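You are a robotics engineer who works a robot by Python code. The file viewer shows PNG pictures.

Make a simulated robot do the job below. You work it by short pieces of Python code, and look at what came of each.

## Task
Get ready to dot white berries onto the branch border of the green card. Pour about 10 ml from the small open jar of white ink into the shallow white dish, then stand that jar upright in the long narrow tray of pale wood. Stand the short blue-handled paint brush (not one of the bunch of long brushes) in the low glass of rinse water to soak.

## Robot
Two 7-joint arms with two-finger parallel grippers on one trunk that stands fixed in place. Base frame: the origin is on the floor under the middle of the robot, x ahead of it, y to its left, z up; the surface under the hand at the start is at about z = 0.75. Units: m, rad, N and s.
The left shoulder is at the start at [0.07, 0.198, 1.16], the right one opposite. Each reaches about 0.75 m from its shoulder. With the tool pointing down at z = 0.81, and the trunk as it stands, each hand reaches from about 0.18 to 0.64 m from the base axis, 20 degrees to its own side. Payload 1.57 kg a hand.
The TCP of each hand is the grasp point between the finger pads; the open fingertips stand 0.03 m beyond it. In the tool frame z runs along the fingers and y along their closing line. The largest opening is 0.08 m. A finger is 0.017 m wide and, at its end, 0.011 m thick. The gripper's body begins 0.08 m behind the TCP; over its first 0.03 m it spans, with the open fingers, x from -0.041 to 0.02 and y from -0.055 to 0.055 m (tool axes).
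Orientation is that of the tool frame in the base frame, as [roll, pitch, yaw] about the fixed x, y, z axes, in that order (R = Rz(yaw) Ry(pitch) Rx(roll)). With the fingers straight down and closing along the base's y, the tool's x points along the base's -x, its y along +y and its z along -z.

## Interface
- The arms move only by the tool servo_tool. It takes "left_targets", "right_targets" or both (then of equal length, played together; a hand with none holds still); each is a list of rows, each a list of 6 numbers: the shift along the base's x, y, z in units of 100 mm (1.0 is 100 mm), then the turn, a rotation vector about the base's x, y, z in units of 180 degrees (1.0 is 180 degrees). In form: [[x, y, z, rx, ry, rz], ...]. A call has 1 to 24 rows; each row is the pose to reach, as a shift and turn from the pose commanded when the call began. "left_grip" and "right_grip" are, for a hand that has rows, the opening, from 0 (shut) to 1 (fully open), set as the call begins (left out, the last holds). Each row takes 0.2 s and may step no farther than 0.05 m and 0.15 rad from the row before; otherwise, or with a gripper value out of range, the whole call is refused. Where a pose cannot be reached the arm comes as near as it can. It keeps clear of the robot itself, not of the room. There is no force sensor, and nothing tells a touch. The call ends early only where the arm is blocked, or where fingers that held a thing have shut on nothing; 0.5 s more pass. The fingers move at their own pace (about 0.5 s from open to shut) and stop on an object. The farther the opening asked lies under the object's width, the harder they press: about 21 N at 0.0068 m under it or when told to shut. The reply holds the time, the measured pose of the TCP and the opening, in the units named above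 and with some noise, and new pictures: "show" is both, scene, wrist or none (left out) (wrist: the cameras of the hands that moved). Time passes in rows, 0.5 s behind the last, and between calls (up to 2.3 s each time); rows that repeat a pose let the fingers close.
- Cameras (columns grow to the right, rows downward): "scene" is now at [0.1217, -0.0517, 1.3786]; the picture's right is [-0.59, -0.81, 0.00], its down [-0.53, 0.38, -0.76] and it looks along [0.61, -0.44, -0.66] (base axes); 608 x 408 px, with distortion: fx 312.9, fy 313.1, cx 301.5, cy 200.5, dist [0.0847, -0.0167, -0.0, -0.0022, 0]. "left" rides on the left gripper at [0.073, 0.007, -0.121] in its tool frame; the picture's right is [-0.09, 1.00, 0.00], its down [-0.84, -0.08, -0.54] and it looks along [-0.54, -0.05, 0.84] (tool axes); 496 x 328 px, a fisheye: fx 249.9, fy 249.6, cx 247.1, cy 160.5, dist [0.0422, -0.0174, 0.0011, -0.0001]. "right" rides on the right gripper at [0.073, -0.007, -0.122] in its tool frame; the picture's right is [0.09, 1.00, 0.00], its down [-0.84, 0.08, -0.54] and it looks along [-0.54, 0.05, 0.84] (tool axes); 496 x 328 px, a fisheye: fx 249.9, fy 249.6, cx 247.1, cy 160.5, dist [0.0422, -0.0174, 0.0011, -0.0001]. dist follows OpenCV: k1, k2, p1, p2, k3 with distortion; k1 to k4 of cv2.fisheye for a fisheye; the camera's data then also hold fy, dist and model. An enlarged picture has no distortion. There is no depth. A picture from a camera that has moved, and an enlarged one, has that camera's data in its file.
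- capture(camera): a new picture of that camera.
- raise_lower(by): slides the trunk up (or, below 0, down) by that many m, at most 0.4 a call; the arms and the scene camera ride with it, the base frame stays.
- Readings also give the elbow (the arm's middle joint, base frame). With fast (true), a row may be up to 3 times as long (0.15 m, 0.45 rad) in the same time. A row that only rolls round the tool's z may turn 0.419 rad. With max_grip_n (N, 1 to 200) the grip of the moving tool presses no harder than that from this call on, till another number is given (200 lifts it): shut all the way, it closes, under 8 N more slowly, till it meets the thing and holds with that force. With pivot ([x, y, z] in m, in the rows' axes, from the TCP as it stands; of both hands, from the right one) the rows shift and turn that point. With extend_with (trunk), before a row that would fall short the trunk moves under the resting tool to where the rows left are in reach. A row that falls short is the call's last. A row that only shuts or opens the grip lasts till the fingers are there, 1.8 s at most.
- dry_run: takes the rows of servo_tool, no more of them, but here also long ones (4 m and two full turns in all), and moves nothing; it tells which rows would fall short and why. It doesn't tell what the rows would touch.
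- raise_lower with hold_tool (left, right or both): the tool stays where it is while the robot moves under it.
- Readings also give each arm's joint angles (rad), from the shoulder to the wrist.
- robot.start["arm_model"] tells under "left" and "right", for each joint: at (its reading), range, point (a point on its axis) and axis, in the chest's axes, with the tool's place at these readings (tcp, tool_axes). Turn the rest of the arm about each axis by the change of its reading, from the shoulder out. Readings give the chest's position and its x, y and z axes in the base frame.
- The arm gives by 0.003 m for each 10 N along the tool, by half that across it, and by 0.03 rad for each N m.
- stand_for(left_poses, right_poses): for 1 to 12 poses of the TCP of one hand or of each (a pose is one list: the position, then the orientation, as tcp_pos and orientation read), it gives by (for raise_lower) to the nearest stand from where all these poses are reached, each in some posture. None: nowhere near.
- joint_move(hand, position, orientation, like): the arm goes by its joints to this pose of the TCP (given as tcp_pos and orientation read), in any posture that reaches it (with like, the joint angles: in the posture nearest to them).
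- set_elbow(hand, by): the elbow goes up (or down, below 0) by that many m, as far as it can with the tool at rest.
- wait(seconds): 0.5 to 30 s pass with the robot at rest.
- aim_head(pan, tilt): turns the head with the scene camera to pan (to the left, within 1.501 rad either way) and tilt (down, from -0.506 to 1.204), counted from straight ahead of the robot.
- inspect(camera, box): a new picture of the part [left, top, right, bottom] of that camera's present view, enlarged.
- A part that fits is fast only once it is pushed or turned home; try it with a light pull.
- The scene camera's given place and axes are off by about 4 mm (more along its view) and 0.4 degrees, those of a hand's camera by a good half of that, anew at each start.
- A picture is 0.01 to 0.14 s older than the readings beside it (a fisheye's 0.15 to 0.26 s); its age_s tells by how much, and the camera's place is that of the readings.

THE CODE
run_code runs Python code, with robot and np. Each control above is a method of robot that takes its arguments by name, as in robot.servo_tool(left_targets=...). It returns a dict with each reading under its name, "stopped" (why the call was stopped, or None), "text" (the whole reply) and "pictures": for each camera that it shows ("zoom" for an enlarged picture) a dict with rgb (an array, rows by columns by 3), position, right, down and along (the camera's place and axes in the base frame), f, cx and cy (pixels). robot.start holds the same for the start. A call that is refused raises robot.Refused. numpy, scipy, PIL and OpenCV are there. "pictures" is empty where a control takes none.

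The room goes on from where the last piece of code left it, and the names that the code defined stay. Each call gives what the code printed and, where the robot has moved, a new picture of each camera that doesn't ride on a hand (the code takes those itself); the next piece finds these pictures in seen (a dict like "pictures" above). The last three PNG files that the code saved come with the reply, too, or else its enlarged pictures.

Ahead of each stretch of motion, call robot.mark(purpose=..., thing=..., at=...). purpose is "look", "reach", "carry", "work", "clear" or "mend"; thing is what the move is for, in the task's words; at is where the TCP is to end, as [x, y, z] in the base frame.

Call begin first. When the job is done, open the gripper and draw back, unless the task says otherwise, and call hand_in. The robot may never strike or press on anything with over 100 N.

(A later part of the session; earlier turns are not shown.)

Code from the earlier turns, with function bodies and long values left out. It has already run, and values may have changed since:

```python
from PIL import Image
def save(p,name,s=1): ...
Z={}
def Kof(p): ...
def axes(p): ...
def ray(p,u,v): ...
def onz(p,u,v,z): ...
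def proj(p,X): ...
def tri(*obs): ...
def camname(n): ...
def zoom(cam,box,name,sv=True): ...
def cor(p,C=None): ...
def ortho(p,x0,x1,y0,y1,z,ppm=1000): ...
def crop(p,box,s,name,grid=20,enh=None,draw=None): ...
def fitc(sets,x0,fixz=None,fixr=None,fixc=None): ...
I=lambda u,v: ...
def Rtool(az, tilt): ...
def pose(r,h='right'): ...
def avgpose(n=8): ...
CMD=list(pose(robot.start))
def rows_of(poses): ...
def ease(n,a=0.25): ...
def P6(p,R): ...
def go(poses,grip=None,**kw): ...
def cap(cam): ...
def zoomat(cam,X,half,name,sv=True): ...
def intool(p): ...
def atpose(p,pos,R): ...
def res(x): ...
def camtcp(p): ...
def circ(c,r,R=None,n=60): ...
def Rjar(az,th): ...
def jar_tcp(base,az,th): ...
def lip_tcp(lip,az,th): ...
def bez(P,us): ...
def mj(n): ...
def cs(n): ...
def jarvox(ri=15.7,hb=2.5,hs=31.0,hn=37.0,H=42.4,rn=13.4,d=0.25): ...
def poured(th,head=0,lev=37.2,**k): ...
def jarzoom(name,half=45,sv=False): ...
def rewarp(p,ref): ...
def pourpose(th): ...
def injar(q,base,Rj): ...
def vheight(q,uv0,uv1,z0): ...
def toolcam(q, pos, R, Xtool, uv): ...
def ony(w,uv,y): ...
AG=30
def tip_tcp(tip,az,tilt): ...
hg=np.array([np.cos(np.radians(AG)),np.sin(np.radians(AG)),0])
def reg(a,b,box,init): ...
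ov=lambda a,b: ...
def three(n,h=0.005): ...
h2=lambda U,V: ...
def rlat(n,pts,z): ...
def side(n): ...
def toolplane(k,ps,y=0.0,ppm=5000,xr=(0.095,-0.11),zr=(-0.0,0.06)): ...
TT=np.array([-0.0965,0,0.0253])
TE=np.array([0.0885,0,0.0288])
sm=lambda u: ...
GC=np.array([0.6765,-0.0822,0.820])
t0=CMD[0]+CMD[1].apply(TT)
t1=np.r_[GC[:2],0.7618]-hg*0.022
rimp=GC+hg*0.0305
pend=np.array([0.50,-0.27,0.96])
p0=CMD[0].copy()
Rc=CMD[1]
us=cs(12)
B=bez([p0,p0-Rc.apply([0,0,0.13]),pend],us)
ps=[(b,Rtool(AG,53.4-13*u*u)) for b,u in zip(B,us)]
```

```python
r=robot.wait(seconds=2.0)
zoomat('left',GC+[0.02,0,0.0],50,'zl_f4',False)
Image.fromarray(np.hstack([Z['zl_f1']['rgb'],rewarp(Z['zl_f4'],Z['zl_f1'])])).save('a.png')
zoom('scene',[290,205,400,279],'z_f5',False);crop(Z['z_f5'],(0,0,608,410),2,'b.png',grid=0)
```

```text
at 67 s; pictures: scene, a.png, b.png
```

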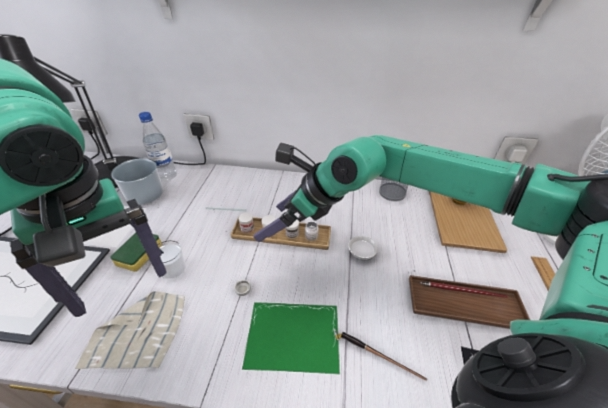

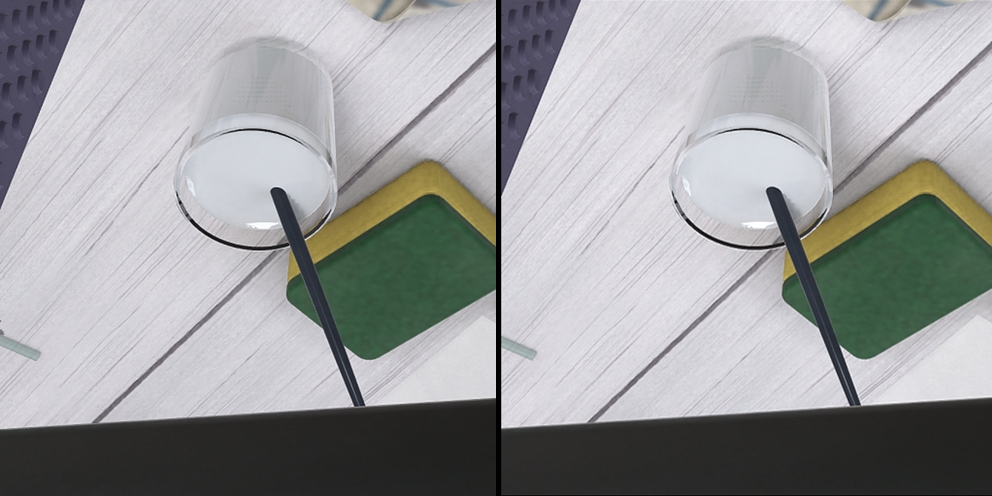

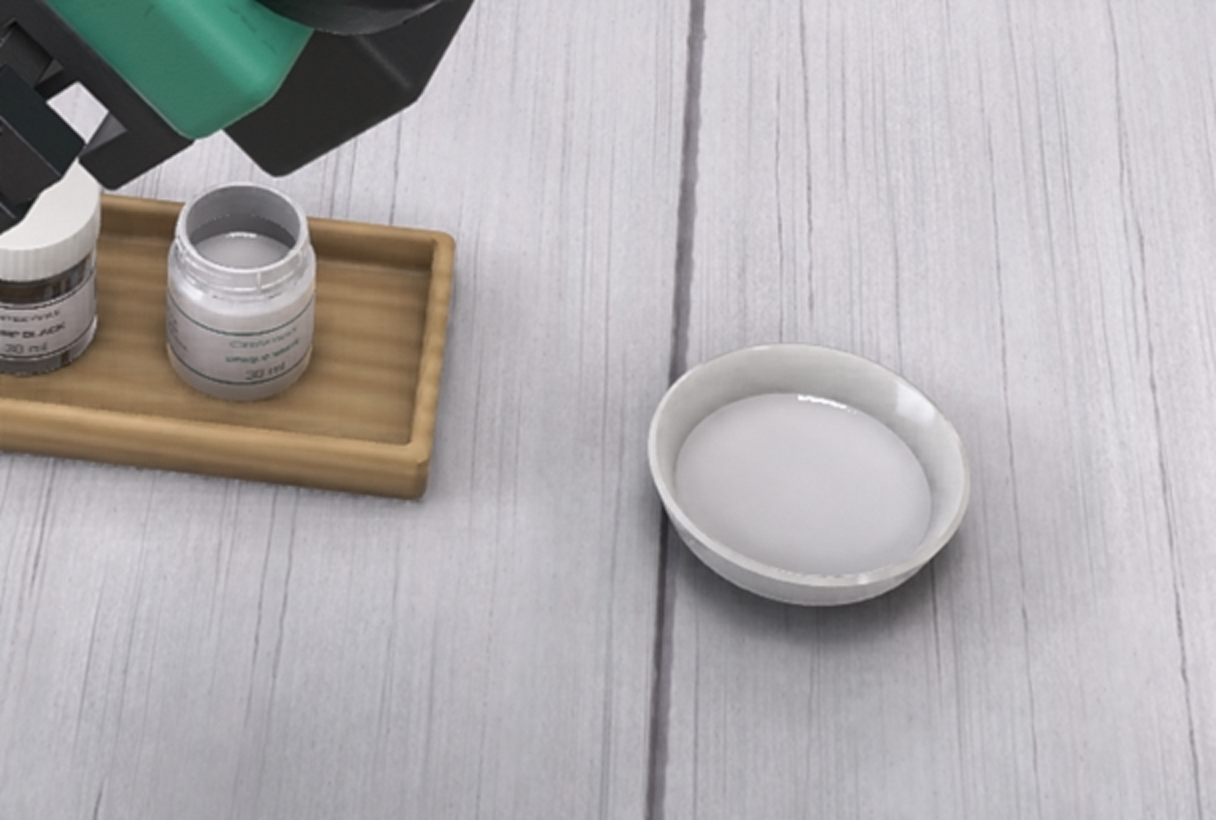

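Request:
hand_in()

```text
Handed in.
```

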